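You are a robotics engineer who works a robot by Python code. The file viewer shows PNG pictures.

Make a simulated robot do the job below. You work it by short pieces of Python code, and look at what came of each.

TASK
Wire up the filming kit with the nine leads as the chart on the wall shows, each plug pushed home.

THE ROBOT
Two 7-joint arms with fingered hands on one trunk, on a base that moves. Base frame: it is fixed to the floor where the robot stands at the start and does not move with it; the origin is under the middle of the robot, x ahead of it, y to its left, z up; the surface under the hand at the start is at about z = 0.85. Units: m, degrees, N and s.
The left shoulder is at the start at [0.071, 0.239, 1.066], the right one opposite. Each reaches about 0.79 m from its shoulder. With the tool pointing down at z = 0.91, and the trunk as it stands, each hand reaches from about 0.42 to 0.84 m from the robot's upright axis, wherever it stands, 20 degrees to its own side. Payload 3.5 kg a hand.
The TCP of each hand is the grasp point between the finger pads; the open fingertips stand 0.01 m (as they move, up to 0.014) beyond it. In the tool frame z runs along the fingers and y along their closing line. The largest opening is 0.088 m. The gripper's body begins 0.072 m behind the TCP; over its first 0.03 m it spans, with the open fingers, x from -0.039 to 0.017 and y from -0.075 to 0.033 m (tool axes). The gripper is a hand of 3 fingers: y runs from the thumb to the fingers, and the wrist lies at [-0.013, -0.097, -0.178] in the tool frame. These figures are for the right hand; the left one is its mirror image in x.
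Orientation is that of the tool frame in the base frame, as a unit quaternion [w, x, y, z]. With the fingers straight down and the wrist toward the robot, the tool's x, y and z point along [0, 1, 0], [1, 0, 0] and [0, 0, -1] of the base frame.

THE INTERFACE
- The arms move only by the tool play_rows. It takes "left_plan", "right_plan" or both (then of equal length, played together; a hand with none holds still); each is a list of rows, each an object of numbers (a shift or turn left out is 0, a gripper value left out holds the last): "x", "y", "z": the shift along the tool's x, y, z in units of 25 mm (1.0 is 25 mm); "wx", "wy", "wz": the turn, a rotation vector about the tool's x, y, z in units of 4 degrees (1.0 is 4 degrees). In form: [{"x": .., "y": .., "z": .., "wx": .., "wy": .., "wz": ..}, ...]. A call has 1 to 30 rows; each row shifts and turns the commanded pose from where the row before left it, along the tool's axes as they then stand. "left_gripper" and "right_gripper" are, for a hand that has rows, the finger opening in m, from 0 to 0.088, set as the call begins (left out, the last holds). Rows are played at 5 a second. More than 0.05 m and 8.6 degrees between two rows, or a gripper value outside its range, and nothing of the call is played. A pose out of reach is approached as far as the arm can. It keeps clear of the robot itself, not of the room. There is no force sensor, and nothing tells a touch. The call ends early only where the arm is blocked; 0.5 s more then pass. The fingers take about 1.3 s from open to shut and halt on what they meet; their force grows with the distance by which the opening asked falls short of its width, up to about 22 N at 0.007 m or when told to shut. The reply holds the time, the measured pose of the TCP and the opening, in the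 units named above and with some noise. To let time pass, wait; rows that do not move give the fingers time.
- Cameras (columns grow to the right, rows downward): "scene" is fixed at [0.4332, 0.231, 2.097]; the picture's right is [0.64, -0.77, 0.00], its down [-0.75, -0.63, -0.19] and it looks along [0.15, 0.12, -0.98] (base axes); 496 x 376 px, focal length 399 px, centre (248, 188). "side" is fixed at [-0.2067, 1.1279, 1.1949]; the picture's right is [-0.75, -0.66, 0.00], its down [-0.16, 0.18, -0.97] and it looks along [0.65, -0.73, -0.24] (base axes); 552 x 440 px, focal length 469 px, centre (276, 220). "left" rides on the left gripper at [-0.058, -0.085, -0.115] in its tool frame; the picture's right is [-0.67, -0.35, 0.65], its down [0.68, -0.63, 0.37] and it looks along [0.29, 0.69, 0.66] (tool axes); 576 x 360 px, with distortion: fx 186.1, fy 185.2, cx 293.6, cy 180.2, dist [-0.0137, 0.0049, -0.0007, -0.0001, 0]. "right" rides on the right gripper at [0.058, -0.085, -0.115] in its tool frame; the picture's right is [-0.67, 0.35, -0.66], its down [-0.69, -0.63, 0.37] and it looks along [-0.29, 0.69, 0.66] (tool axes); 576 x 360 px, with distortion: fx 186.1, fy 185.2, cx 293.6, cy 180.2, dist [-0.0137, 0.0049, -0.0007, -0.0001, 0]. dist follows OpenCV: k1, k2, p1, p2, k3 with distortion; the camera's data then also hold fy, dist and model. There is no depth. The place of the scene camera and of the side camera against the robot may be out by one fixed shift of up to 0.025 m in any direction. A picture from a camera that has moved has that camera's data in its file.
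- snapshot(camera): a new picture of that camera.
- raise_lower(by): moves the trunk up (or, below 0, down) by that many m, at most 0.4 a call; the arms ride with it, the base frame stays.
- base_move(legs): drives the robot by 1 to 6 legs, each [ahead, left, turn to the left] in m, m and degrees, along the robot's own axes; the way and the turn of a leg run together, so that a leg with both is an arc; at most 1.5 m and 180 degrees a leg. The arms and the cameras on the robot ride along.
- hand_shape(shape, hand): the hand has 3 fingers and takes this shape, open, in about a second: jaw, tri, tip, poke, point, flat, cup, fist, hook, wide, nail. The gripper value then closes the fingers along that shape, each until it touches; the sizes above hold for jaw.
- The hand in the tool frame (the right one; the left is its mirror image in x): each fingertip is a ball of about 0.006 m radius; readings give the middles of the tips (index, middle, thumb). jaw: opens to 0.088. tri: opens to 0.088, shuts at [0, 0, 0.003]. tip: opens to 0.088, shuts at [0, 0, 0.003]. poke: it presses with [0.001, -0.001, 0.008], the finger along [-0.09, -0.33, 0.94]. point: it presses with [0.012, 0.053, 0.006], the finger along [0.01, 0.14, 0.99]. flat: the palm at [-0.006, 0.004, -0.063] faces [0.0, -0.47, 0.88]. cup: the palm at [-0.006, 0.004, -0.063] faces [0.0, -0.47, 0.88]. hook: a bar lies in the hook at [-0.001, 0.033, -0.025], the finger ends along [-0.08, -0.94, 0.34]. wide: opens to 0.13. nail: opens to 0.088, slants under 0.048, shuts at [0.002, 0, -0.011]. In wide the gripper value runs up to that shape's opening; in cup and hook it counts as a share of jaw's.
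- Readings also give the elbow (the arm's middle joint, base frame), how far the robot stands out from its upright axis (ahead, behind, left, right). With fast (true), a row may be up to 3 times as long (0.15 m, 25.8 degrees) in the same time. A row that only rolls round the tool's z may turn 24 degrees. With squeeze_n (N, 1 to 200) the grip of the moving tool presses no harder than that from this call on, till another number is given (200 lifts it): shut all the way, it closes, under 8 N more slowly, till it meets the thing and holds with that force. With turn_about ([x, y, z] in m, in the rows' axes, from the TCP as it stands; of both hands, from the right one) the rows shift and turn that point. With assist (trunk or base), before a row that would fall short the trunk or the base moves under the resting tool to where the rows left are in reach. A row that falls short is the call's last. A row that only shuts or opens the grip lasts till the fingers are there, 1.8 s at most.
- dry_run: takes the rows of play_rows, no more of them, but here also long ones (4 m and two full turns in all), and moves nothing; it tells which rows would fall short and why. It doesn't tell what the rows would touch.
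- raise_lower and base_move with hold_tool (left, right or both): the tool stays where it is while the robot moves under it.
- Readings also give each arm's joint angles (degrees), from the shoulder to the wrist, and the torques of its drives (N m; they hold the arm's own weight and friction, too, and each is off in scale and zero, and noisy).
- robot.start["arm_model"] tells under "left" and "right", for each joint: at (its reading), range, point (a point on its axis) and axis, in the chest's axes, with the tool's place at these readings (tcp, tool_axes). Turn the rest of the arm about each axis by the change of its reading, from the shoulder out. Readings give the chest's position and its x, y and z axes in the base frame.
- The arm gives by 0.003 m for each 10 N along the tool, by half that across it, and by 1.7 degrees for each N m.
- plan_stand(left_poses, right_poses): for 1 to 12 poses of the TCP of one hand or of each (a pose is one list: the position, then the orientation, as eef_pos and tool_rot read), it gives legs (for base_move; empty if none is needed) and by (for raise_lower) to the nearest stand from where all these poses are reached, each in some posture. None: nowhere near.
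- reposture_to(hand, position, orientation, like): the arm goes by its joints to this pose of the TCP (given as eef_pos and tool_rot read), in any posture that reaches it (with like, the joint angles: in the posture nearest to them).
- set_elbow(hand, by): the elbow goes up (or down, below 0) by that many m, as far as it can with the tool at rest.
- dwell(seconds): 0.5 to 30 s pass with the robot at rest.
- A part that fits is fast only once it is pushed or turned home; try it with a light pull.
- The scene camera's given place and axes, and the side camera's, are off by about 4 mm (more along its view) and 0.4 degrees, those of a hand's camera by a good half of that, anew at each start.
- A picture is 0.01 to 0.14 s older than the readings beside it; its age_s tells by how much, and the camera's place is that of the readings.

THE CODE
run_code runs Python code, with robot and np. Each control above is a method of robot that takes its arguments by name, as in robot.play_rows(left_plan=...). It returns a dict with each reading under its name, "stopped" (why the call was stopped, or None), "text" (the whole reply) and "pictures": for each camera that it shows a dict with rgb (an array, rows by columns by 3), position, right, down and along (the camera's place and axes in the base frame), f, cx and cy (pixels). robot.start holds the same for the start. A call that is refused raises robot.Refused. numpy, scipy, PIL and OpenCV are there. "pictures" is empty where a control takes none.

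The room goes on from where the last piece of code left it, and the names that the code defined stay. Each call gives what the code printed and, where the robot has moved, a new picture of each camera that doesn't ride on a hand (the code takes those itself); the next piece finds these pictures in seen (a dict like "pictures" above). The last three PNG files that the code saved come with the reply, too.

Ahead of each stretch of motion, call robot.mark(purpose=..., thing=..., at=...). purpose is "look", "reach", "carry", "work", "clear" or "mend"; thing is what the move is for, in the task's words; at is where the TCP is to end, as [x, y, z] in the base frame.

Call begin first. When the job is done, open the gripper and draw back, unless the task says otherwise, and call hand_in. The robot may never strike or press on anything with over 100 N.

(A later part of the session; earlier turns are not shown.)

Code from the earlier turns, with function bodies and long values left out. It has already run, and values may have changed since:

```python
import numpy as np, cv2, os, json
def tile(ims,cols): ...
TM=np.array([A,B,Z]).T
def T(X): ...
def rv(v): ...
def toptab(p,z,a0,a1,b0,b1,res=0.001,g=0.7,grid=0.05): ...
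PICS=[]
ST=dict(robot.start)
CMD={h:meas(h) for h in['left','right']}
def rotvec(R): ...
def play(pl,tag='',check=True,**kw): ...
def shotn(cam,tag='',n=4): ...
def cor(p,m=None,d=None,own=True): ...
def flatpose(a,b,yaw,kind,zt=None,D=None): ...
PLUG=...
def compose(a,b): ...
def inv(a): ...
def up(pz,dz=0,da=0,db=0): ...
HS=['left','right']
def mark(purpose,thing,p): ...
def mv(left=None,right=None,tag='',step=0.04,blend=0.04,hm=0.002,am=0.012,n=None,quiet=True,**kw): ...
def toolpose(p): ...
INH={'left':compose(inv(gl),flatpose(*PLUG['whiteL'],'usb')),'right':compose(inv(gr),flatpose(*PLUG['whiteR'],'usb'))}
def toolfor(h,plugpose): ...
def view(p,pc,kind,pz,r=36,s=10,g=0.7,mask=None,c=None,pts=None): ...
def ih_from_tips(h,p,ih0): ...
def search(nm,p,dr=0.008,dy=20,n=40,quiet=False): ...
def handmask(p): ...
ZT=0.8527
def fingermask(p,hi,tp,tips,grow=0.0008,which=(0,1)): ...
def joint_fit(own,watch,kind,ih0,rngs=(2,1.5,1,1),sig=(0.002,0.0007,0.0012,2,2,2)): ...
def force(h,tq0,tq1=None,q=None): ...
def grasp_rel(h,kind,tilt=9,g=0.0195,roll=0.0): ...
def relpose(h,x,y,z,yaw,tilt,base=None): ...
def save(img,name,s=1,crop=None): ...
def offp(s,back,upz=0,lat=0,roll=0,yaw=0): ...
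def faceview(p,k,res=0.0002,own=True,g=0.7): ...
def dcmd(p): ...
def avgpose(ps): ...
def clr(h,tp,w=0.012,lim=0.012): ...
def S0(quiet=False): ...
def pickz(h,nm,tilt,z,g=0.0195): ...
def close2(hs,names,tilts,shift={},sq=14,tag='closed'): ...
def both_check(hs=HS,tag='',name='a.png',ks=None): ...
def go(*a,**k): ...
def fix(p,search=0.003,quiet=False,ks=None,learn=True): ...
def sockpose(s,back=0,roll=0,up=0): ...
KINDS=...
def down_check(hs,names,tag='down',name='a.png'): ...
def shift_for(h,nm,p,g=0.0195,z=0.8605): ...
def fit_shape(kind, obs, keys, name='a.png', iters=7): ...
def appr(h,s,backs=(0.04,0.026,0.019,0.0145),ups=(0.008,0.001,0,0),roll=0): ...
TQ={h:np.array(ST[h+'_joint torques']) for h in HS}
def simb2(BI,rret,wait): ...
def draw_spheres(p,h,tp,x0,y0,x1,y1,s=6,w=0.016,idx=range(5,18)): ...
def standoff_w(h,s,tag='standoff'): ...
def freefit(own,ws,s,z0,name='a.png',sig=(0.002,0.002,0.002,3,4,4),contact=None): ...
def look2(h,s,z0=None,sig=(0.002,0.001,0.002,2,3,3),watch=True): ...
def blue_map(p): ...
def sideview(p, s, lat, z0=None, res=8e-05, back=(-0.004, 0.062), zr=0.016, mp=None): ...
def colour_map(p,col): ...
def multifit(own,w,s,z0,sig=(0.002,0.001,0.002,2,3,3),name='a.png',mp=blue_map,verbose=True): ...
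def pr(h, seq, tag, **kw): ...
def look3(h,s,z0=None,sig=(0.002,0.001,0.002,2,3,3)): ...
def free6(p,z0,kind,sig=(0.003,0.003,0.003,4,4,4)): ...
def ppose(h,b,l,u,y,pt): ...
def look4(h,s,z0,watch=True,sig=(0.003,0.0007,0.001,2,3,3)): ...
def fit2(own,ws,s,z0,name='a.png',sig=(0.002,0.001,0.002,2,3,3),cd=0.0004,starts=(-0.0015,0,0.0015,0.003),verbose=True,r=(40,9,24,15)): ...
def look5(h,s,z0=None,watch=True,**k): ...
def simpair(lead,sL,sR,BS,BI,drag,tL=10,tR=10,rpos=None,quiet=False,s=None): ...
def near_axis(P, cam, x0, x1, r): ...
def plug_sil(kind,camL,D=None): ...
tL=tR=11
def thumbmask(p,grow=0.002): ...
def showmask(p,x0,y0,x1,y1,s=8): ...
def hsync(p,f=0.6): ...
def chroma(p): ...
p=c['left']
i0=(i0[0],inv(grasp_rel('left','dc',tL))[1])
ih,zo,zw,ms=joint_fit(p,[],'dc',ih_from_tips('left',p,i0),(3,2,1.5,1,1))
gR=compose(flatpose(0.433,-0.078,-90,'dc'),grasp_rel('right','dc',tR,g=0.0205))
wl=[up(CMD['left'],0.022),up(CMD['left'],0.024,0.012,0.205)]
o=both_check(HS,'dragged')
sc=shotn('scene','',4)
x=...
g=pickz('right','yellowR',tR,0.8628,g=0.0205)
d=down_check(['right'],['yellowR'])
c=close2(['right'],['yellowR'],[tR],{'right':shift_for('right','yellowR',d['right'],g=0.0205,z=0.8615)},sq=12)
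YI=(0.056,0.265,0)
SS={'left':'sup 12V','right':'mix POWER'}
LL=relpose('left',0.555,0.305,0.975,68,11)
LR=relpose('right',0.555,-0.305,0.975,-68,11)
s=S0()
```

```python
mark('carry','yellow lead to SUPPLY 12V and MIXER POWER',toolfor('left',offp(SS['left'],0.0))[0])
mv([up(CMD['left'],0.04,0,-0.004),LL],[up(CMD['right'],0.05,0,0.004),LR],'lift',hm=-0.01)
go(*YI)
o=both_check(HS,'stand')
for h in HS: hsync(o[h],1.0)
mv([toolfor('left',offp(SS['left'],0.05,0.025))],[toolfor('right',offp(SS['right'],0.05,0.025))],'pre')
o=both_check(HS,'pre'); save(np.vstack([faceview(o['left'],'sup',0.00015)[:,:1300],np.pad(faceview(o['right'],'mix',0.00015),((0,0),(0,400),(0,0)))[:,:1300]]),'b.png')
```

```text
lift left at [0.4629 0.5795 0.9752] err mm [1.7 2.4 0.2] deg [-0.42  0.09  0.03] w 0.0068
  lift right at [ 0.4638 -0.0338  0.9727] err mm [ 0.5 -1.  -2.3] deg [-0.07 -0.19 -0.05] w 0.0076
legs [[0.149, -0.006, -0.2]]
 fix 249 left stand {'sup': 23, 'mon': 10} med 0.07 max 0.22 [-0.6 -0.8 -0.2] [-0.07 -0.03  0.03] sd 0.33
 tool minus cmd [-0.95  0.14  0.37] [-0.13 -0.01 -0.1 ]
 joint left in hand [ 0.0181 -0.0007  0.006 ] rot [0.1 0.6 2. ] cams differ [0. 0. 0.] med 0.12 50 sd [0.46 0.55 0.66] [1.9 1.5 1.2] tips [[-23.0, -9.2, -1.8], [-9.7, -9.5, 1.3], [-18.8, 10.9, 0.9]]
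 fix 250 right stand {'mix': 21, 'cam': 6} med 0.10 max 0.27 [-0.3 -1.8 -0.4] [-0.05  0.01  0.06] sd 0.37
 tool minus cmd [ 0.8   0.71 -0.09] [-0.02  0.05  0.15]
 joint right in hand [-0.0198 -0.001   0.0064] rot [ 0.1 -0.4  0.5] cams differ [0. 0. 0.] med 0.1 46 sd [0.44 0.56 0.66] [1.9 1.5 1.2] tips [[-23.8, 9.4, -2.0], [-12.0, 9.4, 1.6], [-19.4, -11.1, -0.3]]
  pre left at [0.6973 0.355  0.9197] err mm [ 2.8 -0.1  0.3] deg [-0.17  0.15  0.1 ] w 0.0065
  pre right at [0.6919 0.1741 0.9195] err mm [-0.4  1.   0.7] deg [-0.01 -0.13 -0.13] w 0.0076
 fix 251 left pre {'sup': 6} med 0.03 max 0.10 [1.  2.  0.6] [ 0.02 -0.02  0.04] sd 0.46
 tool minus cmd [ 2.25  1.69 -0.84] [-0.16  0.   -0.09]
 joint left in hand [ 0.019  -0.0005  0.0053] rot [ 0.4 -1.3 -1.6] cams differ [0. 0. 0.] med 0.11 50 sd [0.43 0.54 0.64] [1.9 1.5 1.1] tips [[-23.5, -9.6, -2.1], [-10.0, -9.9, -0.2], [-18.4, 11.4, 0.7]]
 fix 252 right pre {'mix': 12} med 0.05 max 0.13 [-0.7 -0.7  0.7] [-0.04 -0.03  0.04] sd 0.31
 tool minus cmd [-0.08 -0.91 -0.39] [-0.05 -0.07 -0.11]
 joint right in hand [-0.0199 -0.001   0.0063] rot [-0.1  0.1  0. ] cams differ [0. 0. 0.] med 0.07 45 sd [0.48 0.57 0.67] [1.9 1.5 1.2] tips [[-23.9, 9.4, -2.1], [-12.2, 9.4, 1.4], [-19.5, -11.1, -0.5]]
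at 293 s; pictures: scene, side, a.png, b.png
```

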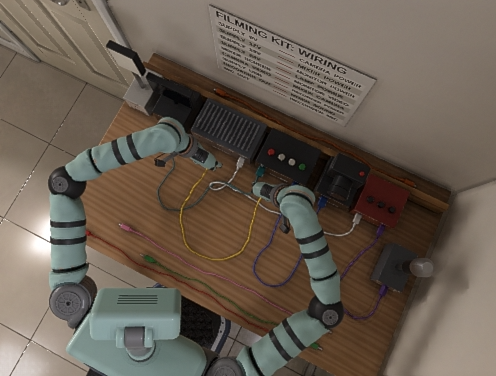

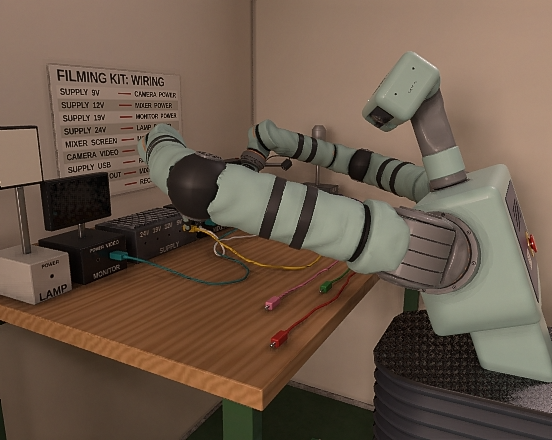

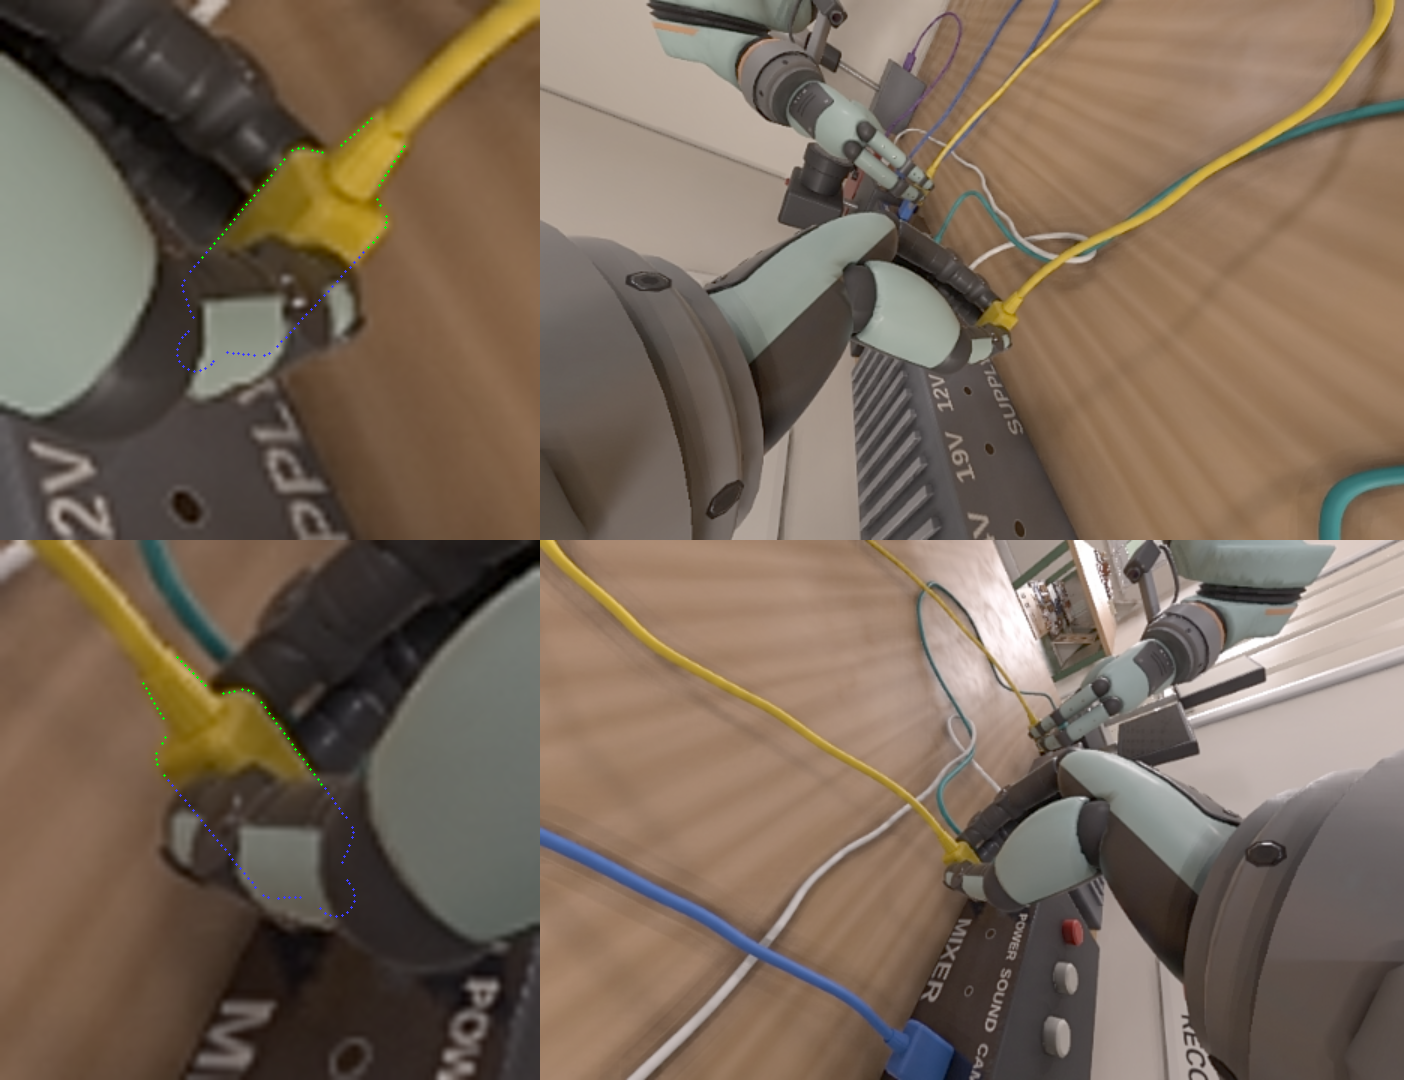

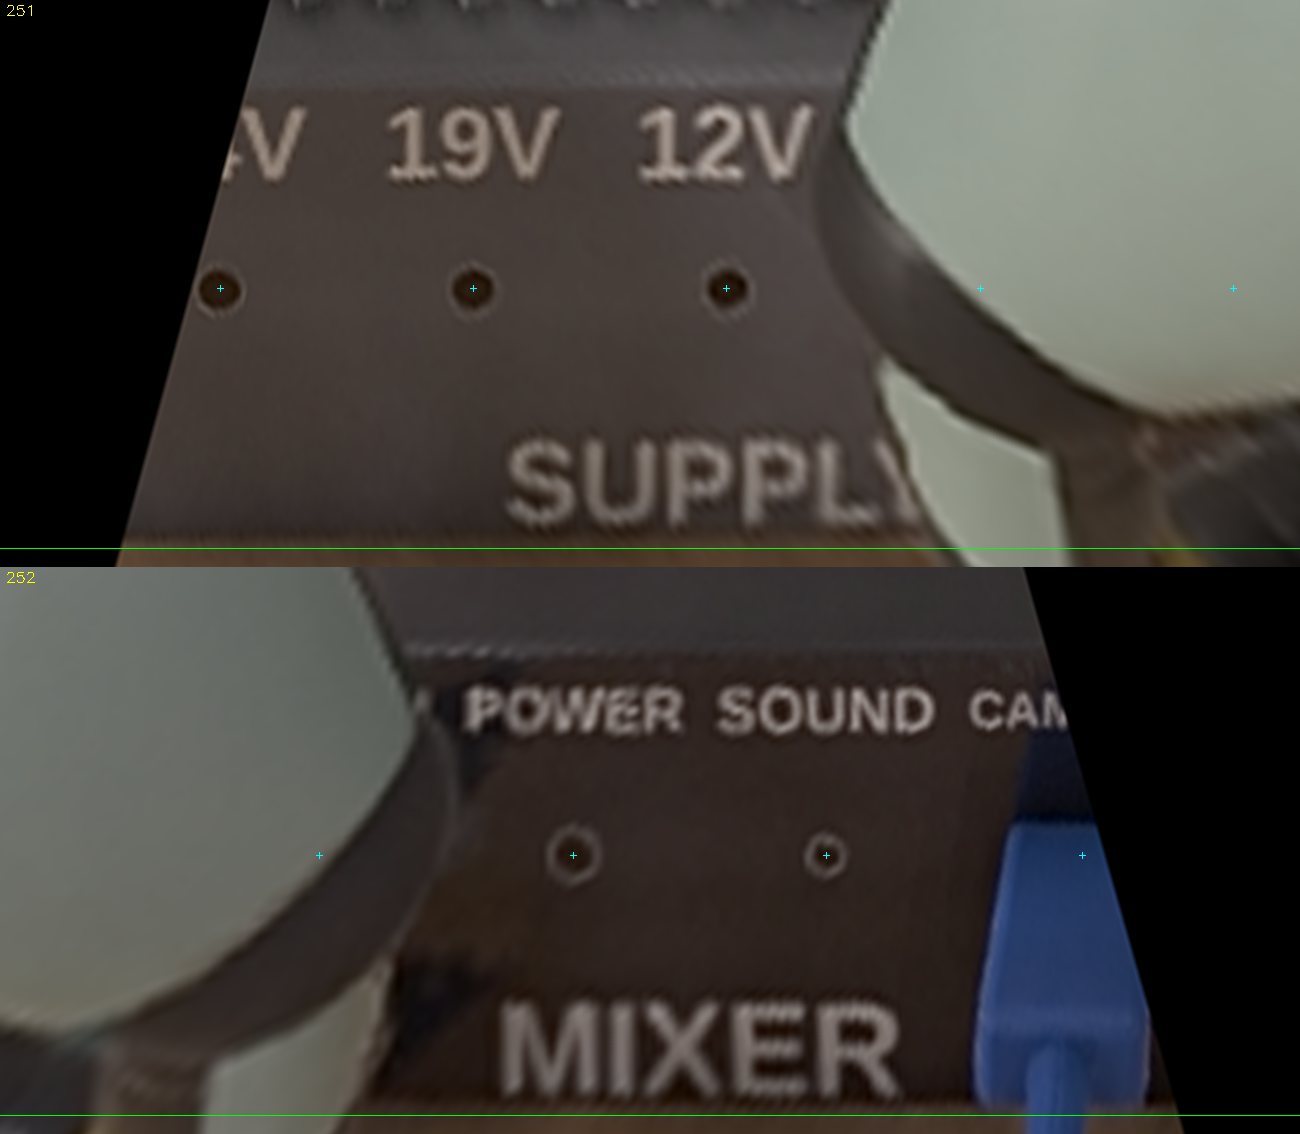

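```python
OH={'left':'right','right':'left'}
def cross_fit(o,hs=HS,name='a.png',sig=(0.001,0.0008,0.001,2,1.5,1.5),use_watch=True):
    out={}; ims=[]
    for h in hs:
        own=o[h]; s=SS[h]; kind=KINDS[s]; tp=toolpose(own); z0=compose(tp,INH[h]); print(h,s)
        z1,rel=fit2(own,[],s,z0,name=None,sig=sig,starts=(0,),verbose=False); z2=z1
        m=thumbmask(own,0.001); ims.append(view(own,cor(own),kind,z1,36,8,mask=m,pts=[sockpose(s)[0]]))
        if use_watch:
            w=o[OH[h]]; z2,rel=fit2(own,[w],s,z0,name=None,sig=sig,starts=(0,0.0015),verbose=False)
            mw=fingermask(w,h,tp,own['st'][h+'_fingertips'],grow=0.0003,which=(0,1,2))|handmask(w); ims.append(view(w,cor(w),kind,z2,24,12,mask=mw,pts=[sockpose(s)[0]]))
        out[h]=(compose(inv(tp),z1),compose(inv(tp),z2))
    save(tile(ims,2),name); return out
cf=cross_fit(o,name='b.png')
for h in HS: print(h,INH[h][0],cf[h][0][0],cf[h][1][0],rotvec(INH[h][1].T@cf[h][1][1]))
```

```text
left sup 12V
 in socket frame: face [-47.    1.3  25. ] tip [-37.9   1.   25.3] mm, turn(roll,pitch,yaw) [ 0.7 -1.5 -1.7]
  med 0.10 n 50 sd [0.42 0.55 0.59] [1.9 1.1 0.9] cams differ [0. 0. 0.] tips [[-23.6, -9.5, -1.9], [-10.1, -9.8, -0.1], [-18.5, 11.5, 0.6]]
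 in socket frame: face [-46.3   0.   23.7] tip [-37.2  -0.3  24. ] mm, turn(roll,pitch,yaw) [ 0.8 -1.6 -1.9]
  med 0.14 n 106 sd [0.23 0.32 0.31] [1.9 0.4 0.5] cams differ [-0.1 -0.2 -0.5] tips [[-24.2, -8.4, -0.6], [-10.8, -8.6, 1.3], [-19.2, 12.6, 2.0]]
right mix POWER
 in socket frame: face [-49.9  -0.9  24.8] tip [-40.8  -0.9  24.7] mm, turn(roll,pitch,yaw) [-0.3  0.  -0. ]
  med 0.07 n 45 sd [0.46 0.58 0.6 ] [1.9 1.1 1. ] cams differ [0. 0. 0.] tips [[-23.9, 9.4, -2.1], [-12.2, 9.4, 1.5], [-19.5, -11.1, -0.5]]
 in socket frame: face [-49.3  -0.4  24.2] tip [-40.2  -0.5  24.4] mm, turn(roll,pitch,yaw) [-0.  -0.9 -0.7]
  med 0.13 n 102 sd [0.24 0.33 0.3 ] [1.9 0.4 0.5] cams differ [ 0.3  0.1 -0. ] tips [[-24.7, 8.5, -1.2], [-12.9, 8.7, 2.1], [-20.1, -11.9, 0.4]]
left [ 0.019  -0.0005  0.0053] [ 0.019  -0.0004  0.0053] [0.0195 0.0008 0.0067] [ 0.4946 -0.2477 -0.2198]
right [-0.0199 -0.001   0.0063] [-0.0199 -0.001   0.0063] [-0.0205 -0.0004  0.007 ] [ 0.1176 -0.905  -0.5872]
at 293 s; pictures: b.png
```

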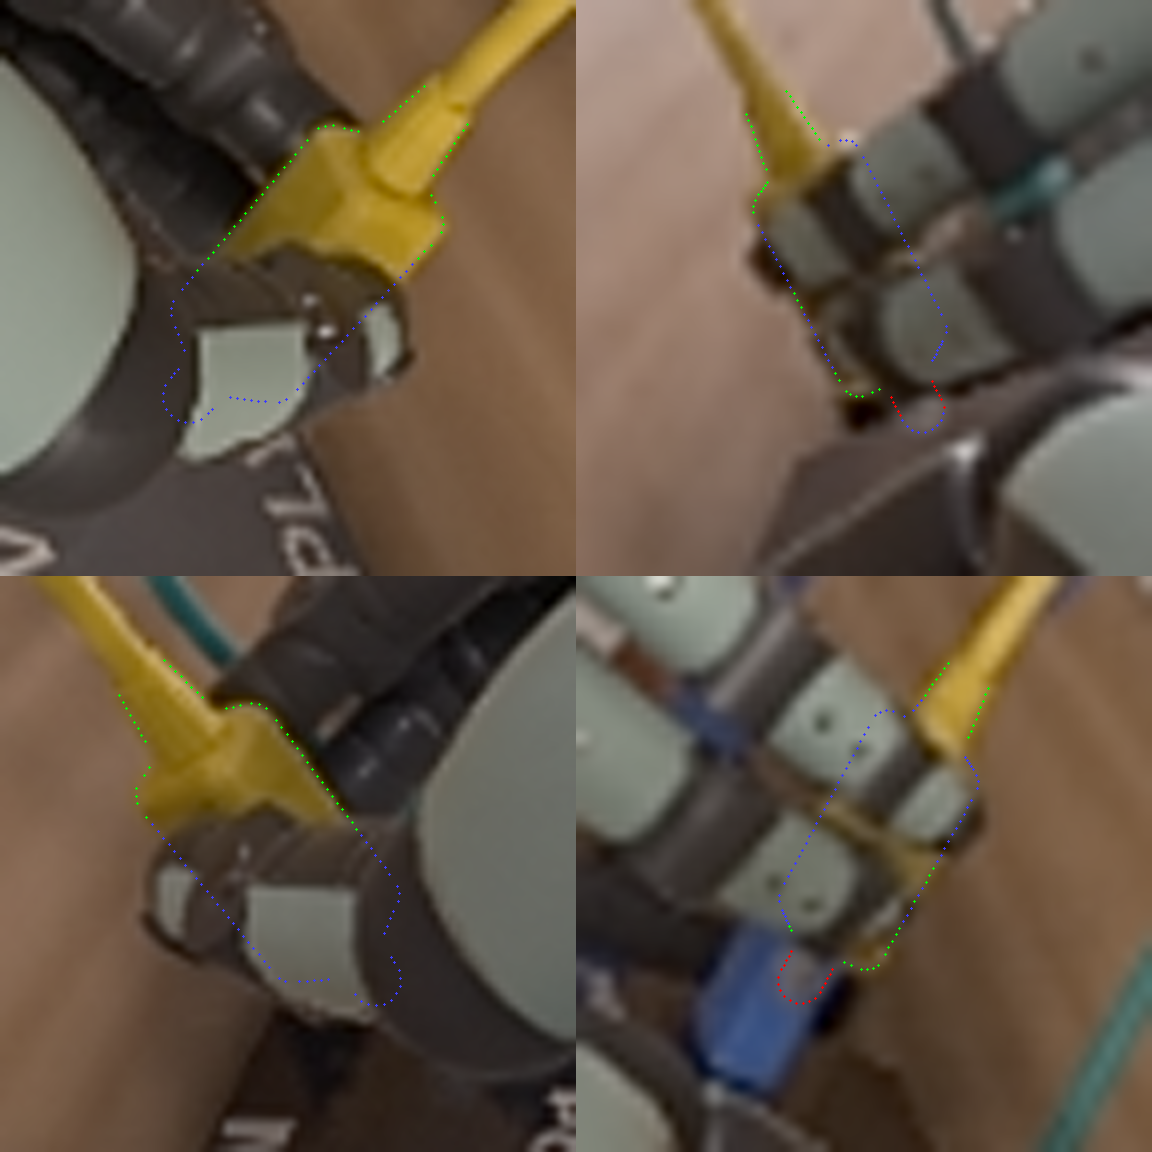

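```python
for h in HS: INH[h]=avgpose([cf[h][0],cf[h][1],cf[h][1],cf[h][1]]); hsync(o[h],0.7)
mv(*[appr(h,SS[h],(0.034,0.024,0.018,0.0135),(0.007,0.001,0,0)) for h in HS],'appr',step=0.014,blend=0.01)
def shots(hs=HS,tag='look',n=8,learn=True):
    o={h:fix(shotn(h,tag,n),learn=learn) for h in hs}
    for h in hs: dcmd(o[h])
    return o
for h in HS: TQ[h]=np.array(ST[h+'_joint torques'])
o=shots(); cf=cross_fit(o)
```

```text
appr left at [0.7293 0.3551 0.8973] err mm [-0.5 -0.9  2.2] deg [ 0.2  -0.09  0.04] w 0.0065
  appr right at [0.7274 0.1713 0.8942] err mm [-0.9 -1.2 -0.1] deg [ 0.07 -0.05  0.07] w 0.0076
 fix 253 left look {'sup': 5} med 0.08 max 0.09 [-0.1  1.9  0.4] [ 0.03 -0.    0.01] sd 0.30
 fix 254 right look {'mix': 7} med 0.07 max 0.19 [-0.5 -0.1 -0.9] [-0.02 -0.01  0.02] sd 0.32
 tool minus cmd [0.3  0.66 1.29] [ 0.12 -0.1   0.11]
 tool minus cmd [-0.14 -1.98 -0.24] [ 0.16 -0.03  0.02]
left sup 12V
 in socket frame: face [-13.3   0.9   1.4] tip [-4.2  0.8  1.4] mm, turn(roll,pitch,yaw) [ 0.3 -0.6 -0.6]
  med 0.11 n 50 sd [0.42 0.56 0.6 ] [1.9 1.1 0.9] cams differ [0. 0. 0.] tips [[-23.8, -9.1, -0.7], [-10.3, -9.2, 1.0], [-19.0, 12.0, 1.7]]
 in socket frame: face [-13.2   0.6   1. ] tip [-4.1  0.5  1.1] mm, turn(roll,pitch,yaw) [ 0.4 -0.5 -0.7]
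  med 0.15 n 110 sd [0.22 0.32 0.31] [1.8 0.4 0.5] cams differ [-0.3  0.  -0.3] tips [[-23.9, -8.9, -0.4], [-10.4, -8.9, 1.4], [-19.1, 12.2, 2.0]]
right mix POWER
 in socket frame: face [-13.8  -2.   -0.2] tip [-4.7 -2.  -0.2] mm, turn(roll,pitch,yaw) [ 0.4 -0.   0.1]
  med 0.06 n 46 sd [0.43 0.57 0.6 ] [1.9 1.1 1. ] cams differ [0. 0. 0.] tips [[-24.3, 8.8, -1.5], [-12.5, 8.9, 1.9], [-19.8, -11.7, 0.2]]
 in socket frame: face [-13.7  -2.3   0.2] tip [-4.6 -2.4  0.4] mm, turn(roll,pitch,yaw) [ 0.6 -1.2 -0.8]
  med 0.10 n 101 sd [0.22 0.33 0.31] [1.9 0.4 0.5] cams differ [ 0.2 -0.   0.2] tips [[-24.6, 8.7, -1.4], [-12.8, 9.0, 1.7], [-19.7, -11.7, 0.2]]
at 294 s; pictures: scene, side, a.png
```

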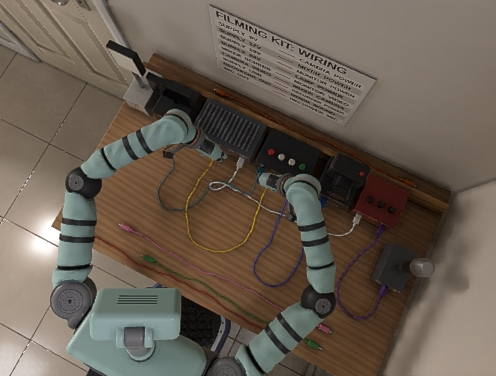

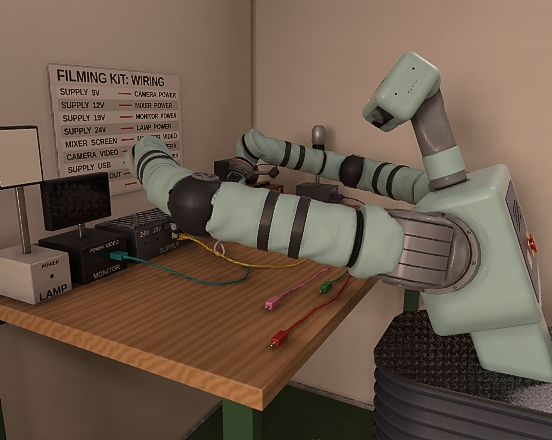

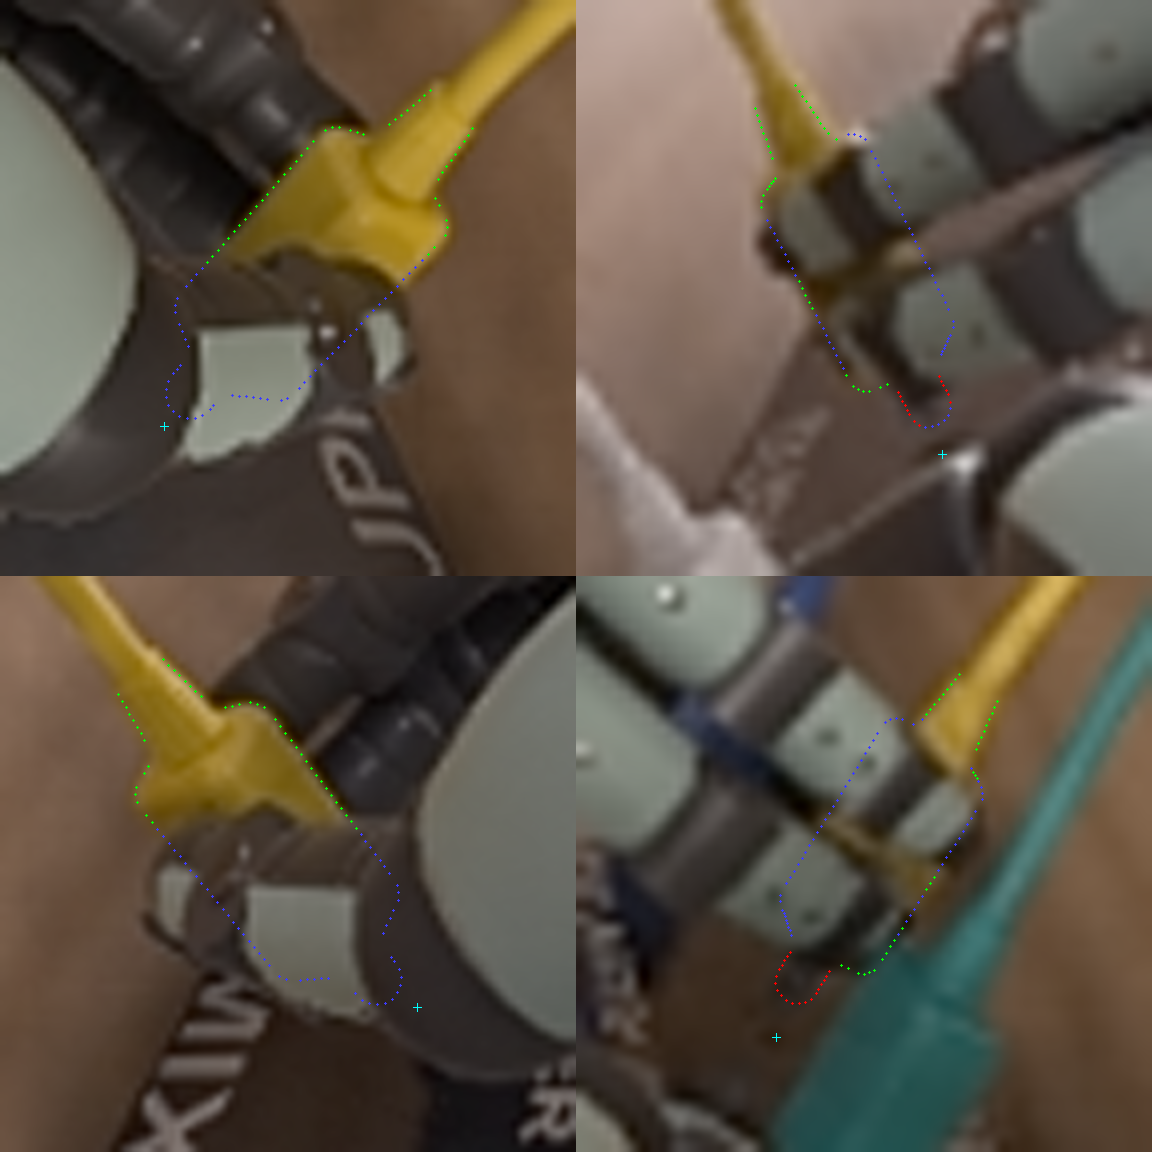

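```python
def pr2(seqs,tag,**kw):
    return play({h:[ppose(h,*r) for r in seq] for h,seq in seqs.items()},tag,**kw)
def mir(seq,hs=HS,ex={}):
    # rows (back, toward own wrist, up, yaw, pitch), mirrored for the right hand; ex adds (back,left,up)
    out={}
    for h in hs:
        m=1 if h=='left' else -1; e=ex.get(h,(0,0,0)); out[h]=[(b+e[0],m*l+e[1],u+e[2],m*y,pt) for b,l,u,y,pt in seq]
    return out
def seatlook(hs=HS,back=None,name='a.png',watch=True,sig=(0.003,0.0006,0.0006,3,3,3)):
    o=shots(HS if watch else hs,learn=False); ims=[]; out={}
    for h in hs:
        own=o[h]; s=SS[h]; kind=KINDS[s]; tp=toolpose(own); zt=compose(tp,INH[h]); bk=-compose(inv(sockpose(s)),zt)[0][0]
        print(h,s,'force',force(h,TQ[h]),'w',ST[h+'_width'],'rigid back %.1f'%(bk*1000))
        z0=sockpose(s,max(bk+0.001,0.0003) if back is None else back); z0=(z0[0],z0[1]@rv([rotvec(z0[1].T@zt[1])[0],0,0]))
        z1,rel=fit2(own,[],s,z0,name=None,sig=sig,starts=(-0.001,0.001),verbose=False); z2=z1
        ims.append(view(own,cor(own),kind,z1,36,8,mask=thumbmask(own,0.001),pts=[sockpose(s)[0]]))
        if watch:
            w=o[OH[h]]; z2,rel=fit2(own,[w],s,z1,name=None,sig=sig,starts=(0,),verbose=False)
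            mw=fingermask(w,h,tp,own['st'][h+'_fingertips'],grow=0.0003,which=(0,1,2))|handmask(w); ims.append(view(w,cor(w),kind,z2,24,12,mask=mw,pts=[sockpose(s)[0]]))
        out[h]=(own,z1,z2)
    save(tile(ims,2),name); return out
for h in HS: INH[h]=avgpose([cf[h][0],cf[h][1],cf[h][1]]); hsync(o[h],0.7)
mark('work','yellow lead: push both plugs home',toolfor('left',offp(SS['left'],0.0))[0])
pr2(mir([(12.3,0,0,0,0),(10.8,0,0,0,0),(9.2,0,0,0,0),(7.6,0,0,0,0),(6.0,0.1,0,0,0),(4.6,0.2,-0.1,0,0)]),'feed')
sl=seatlook(sig=(0.003,0.001,0.001,3,3,3))
```

```text
feed left at [0.7369 0.353  0.8956] err mm [-2.  -2.9  0.3] deg [-0.02 -0.13 -0.33] w 0.0065
  feed right at [0.7363 0.1742 0.8946] err mm [-1.   1.8  0.4] deg [ 0.15  0.23 -0.06] w 0.0076
 fix 255 left look {'mix': 3, 'sup': 6} med 0.12 max 0.44 [0.2 2.8 0.2] [ 0.01 -0.05 -0.15] sd 0.23
 fix 256 right look {'mix': 7} med 0.05 max 0.23 [ 0.  -2.1 -0.2] [-0.05 -0.01 -0.02] sd 0.31
 tool minus cmd [-1.9  -0.53  0.76] [ 0.09 -0.07 -0.59]
 tool minus cmd [-1.75  0.77  0.9 ] [ 0.12  0.12 -0.  ]
left sup 12V force [3.8 0.1 0.1] w 0.0065 rigid back 6.5
 in socket frame: face [-7.5 -0.1  0.7] tip [ 1.6 -0.4  0.6] mm, turn(roll,pitch,yaw) [ 0.2  0.7 -1.6]
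  med 0.10 n 54 sd [0.57 0.64 0.69] [2.6 2.  1.5] cams differ [0. 0. 0.] tips [[-24.1, -8.8, -0.2], [-9.2, -9.0, 1.4], [-19.0, 12.4, 0.2]]
 in socket frame: face [-7.3 -0.4  0.4] tip [ 1.9 -0.6  0.4] mm, turn(roll,pitch,yaw) [ 0.2  0.1 -1.3]
  med 0.15 n 110 sd [0.23 0.33 0.31] [2.5 0.4 0.5] cams differ [-0.1 -0.  -0.2] tips [[-24.4, -8.4, 0.3], [-9.5, -8.7, 1.8], [-19.2, 12.8, 0.7]]
right mix POWER force [ 2.9 -0.4  0.2] w 0.0076 rigid back 6.4
 in socket frame: face [-7.6  0.1  0.7] tip [1.6 0.1 0.3] mm, turn(roll,pitch,yaw) [1.  2.1 0.3]
  med 0.11 n 47 sd [0.61 0.67 0.69] [2.7 2.  1.6] cams differ [0. 0. 0.] tips [[-23.2, 9.3, -2.3], [-11.5, 9.5, 1.4], [-20.5, -10.7, 0.2]]
 in socket frame: face [-7.4 -0.1  0.9] tip [ 1.7 -0.3  0.9] mm, turn(roll,pitch,yaw) [ 2.6  0.3 -1.2]
  med 0.14 n 108 sd [0.22 0.35 0.31] [2.6 0.4 0.5] cams differ [-0.3 -0.1 -0.3] tips [[-23.7, 8.9, -2.1], [-11.9, 9.5, 1.2], [-20.4, -11.0, 0.9]]
at 296 s; pictures: scene, side, a.png
```

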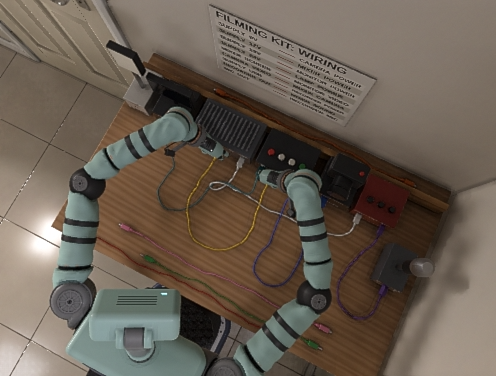

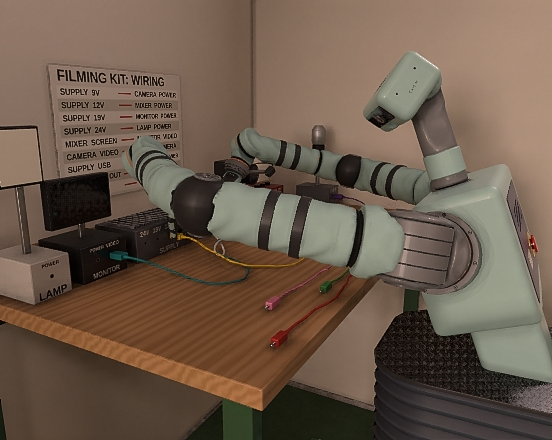

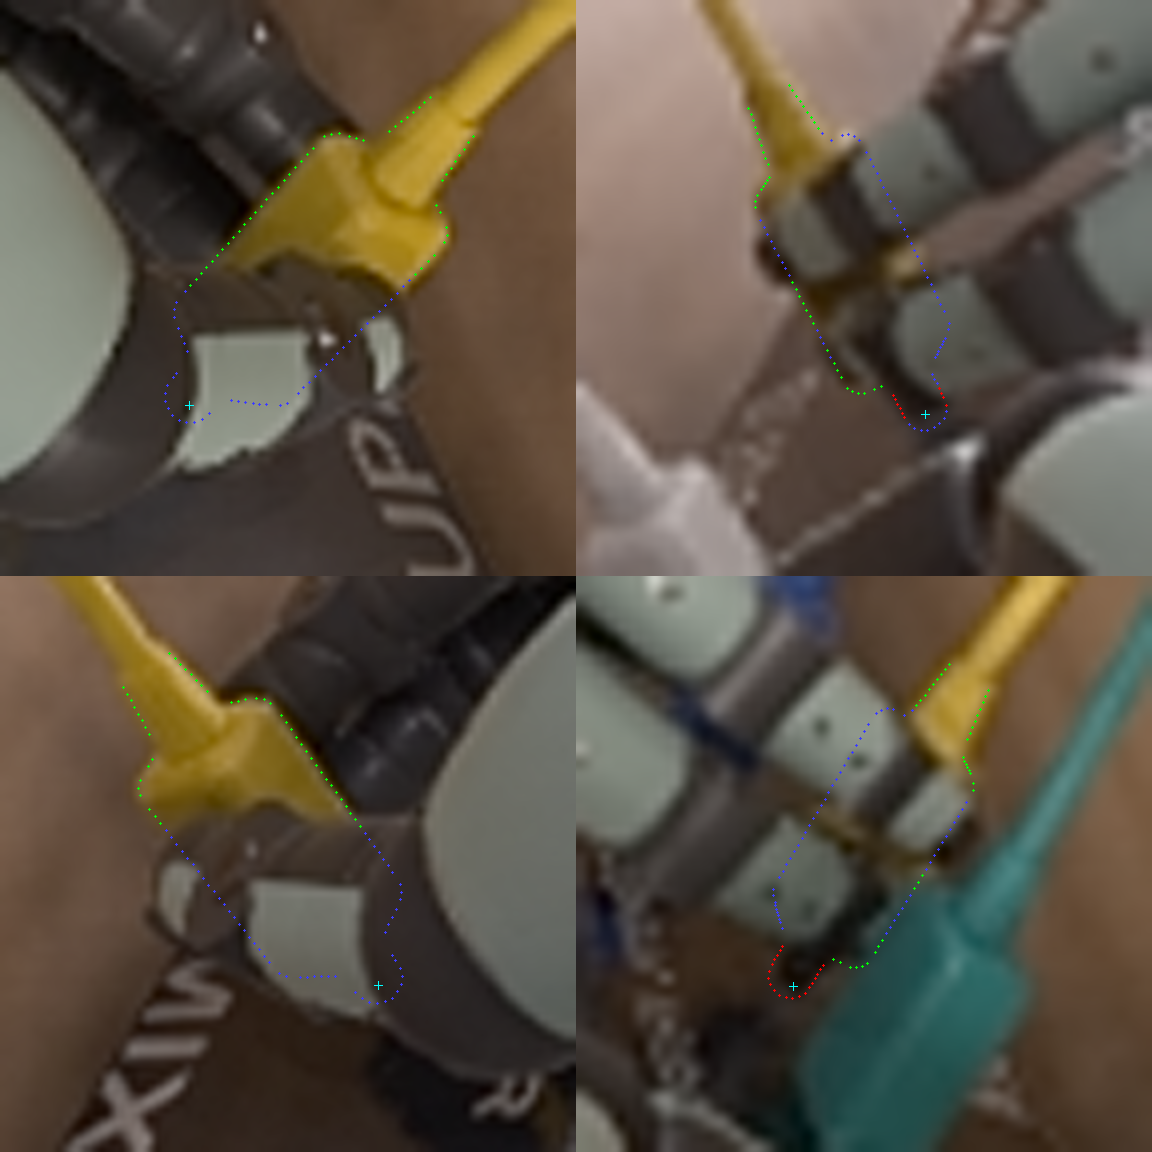

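```python
pr2(mir([(2.8,0.5,-0.5,0,0),(0.6,0.9,-0.9,-0.3,-0.5),(-1.6,1.3,-1.3,-0.5,-1),(-3.6,1.6,-1.6,-0.7,-1.3)],ex={'left':(0,0.3,0)}),'push',squeeze_n=17,left_gripper=0.0,right_gripper=0.0)
sl=seatlook()
```

```text
push left at [0.7449 0.3537 0.894 ] err mm [-2.1 -4.2  0.6] deg [-0.03  0.48 -0.42] w 0.007
  push right at [0.742  0.1743 0.8935] err mm [-3.4  3.6  1.3] deg [0.17 0.24 0.09] w 0.0056
 fix 257 left look {'mix': 3, 'sup': 4} med 0.22 max 0.56 [0.3 1.9 1.3] [ 0.05 -0.04 -0.22] sd 0.24
 fix 258 right look {'mix': 6} med 0.04 max 0.10 [-1.3 -0.1  0.5] [-0.02  0.01  0.03] sd 0.31
 tool minus cmd [-3.26 -2.37  1.09] [ 0.02  0.28 -0.51]
 tool minus cmd [-2.64  1.27  1.55] [0.2  0.31 0.13]
left sup 12V force [8.5 5.  0.2] w 0.007 rigid back -0.3
 in socket frame: face [-1.9 -0.3  0.3] tip [ 7.2 -0.2  0.2] mm, turn(roll,pitch,yaw) [0.9 0.5 0.3]
  med 0.08 n 52 sd [0.5  0.42 0.43] [2.7 1.9 1.5] cams differ [0. 0. 0.] tips [[-18.1, -8.7, -0.3], [-7.1, -9.0, 1.4], [-17.9, 10.6, -0.6]]
 in socket frame: face [-1.4 -0.3  0.4] tip [7.7 0.1 0.9] mm, turn(roll,pitch,yaw) [ 1.8 -2.7  2.8]
  med 0.11 n 101 sd [0.21 0.33 0.32] [2.6 0.6 0.6] cams differ [-0.1  0.  -0.1] tips [[-19.1, -7.9, 0.7], [-8.0, -8.6, 1.8], [-18.1, 11.4, 0.1]]
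right mix POWER force [ 5.7 -2.8  0.2] w 0.0056 rigid back -0.9
 in socket frame: face [-2.1 -0.   0.1] tip [7.  0.3 0.3] mm, turn(roll,pitch,yaw) [-0. -1.  2.]
  med 0.07 n 49 sd [0.5  0.43 0.45] [2.7 2.  1.5] cams differ [0. 0. 0.] tips [[-24.2, 9.2, -2.7], [-7.8, 9.1, 0.1], [-19.7, -9.4, -0.1]]
 in socket frame: face [-1.6 -0.3  0.7] tip [ 7.5 -0.5  1.5] mm, turn(roll,pitch,yaw) [ 0.8 -4.9 -0.8]
  med 0.11 n 86 sd [0.22 0.36 0.36] [2.7 0.7 0.7] cams differ [-0.  -0.1  0.2] tips [[-25.3, 8.3, -1.8], [-8.8, 9.0, -0.0], [-19.7, -10.0, 0.8]]
at 297 s; pictures: scene, side, a.png
```

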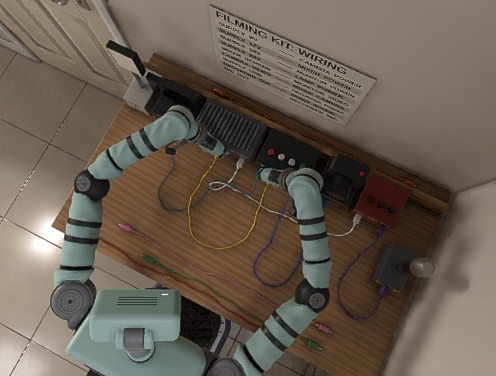

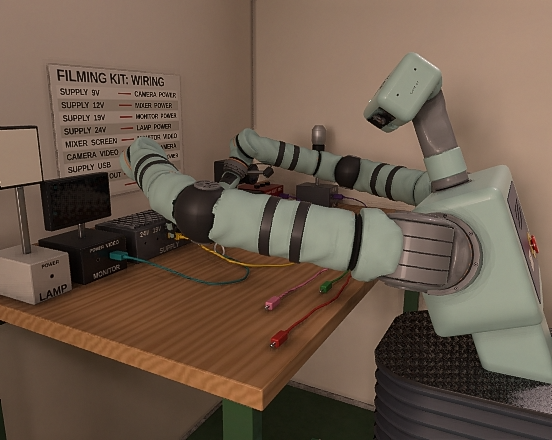

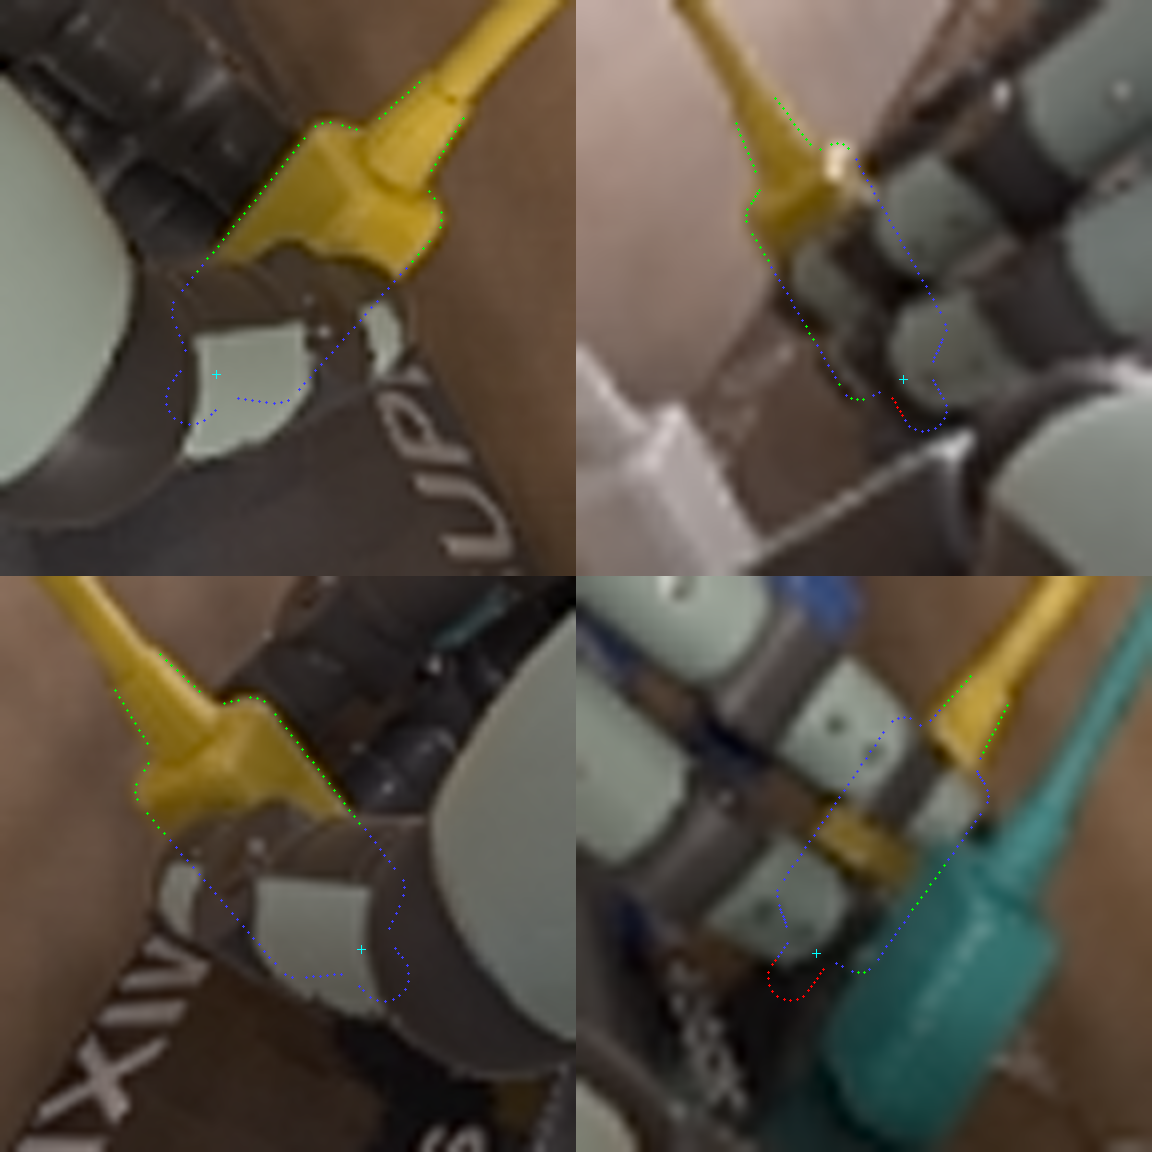

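```python
pr2({'left':[(-5.5,2.1,-1.6,-0.7,-2),(-7.5,2.3,-1.8,-0.7,-2.6)],'right':[(-5.8,-1.6,-1.6,0.7,-1.5),(-8.0,-1.7,-1.8,0.7,-1.8)]},'push')
sl=seatlook(back=0.0003)
for h in HS: print(clr(h,toolpose(sl[h][0]),0.008,0.004))
```

```text
push left at [0.7463 0.3541 0.8943] err mm [-4.5 -4.2  1.6] deg [ 0.03  0.15 -0.5 ] w 0.0075
  push right at [0.7447 0.1742 0.8956] err mm [-5.1  3.5  3.7] deg [-0.04  0.06  0.32] w 0.0056
 fix 259 left look {'mix': 2, 'sup': 4} med 0.18 max 0.31 [1.  3.  0.1] [ 0.06 -0.02 -0.13] sd 0.23
 fix 260 right look {'mix': 5} med 0.05 max 0.09 [-0.6 -0.3  1. ] [0.03 0.02 0.02] sd 0.34
 tool minus cmd [-5.51 -2.61  2.14] [ 0.08  0.08 -0.76]
 tool minus cmd [-4.81  1.7   2.87] [-0.05  0.12  0.38]
left sup 12V force [12.8  3.   0.9] w 0.0075 rigid back -2.0
 in socket frame: face [-1.2 -0.1  0.3] tip [ 8.  -0.2  0. ] mm, turn(roll,pitch,yaw) [ 0.4  1.7 -0.3]
  med 0.08 n 52 sd [0.53 0.42 0.43] [2.6 1.8 1.5] cams differ [0. 0. 0.] tips [[-17.2, -8.9, -0.4], [-6.3, -9.1, 1.8], [-17.1, 10.4, -0.5]]
 in socket frame: face [-0.4 -0.4  0.1] tip [ 8.7 -0.2  0.2] mm, turn(roll,pitch,yaw) [ 0.8 -0.8  1.7]
  med 0.13 n 108 sd [0.22 0.31 0.28] [2.5 0.5 0.5] cams differ [-0.1 -0.1 -0.4] tips [[-18.2, -8.0, 0.7], [-7.3, -8.6, 2.4], [-17.5, 11.3, 0.4]]
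right mix POWER force [ 9.6 -1.4 -0.7] w 0.0056 rigid back -3.2
 in socket frame: face [-0.5  0.   0.2] tip [8.6 0.2 0. ] mm, turn(roll,pitch,yaw) [-0.3  1.3  1.4]
  med 0.08 n 48 sd [0.53 0.44 0.44] [2.6 1.9 1.6] cams differ [0. 0. 0.] tips [[-23.5, 9.1, -2.2], [-7.3, 9.4, 0.7], [-18.8, -9.3, -0.1]]
 in socket frame: face [-0.2 -0.   0.4] tip [ 8.9 -0.   0.5] mm, turn(roll,pitch,yaw) [-0.1 -0.6 -0. ]
  med 0.12 n 95 sd [0.22 0.33 0.3 ] [2.6 0.5 0.6] cams differ [-0.4 -0.  -0.3] tips [[-24.1, 8.5, -1.6], [-7.7, 9.2, 0.8], [-18.9, -9.8, 0.4]]
[('mid', 'sup', 3.0), ('mid2', 'sup', 1.9), ('mid3', 'sup', 1.9)]
[('mid', 'mix', 3.9), ('mid2', 'mix', 3.6)]
at 298 s; pictures: scene, side, a.png
```

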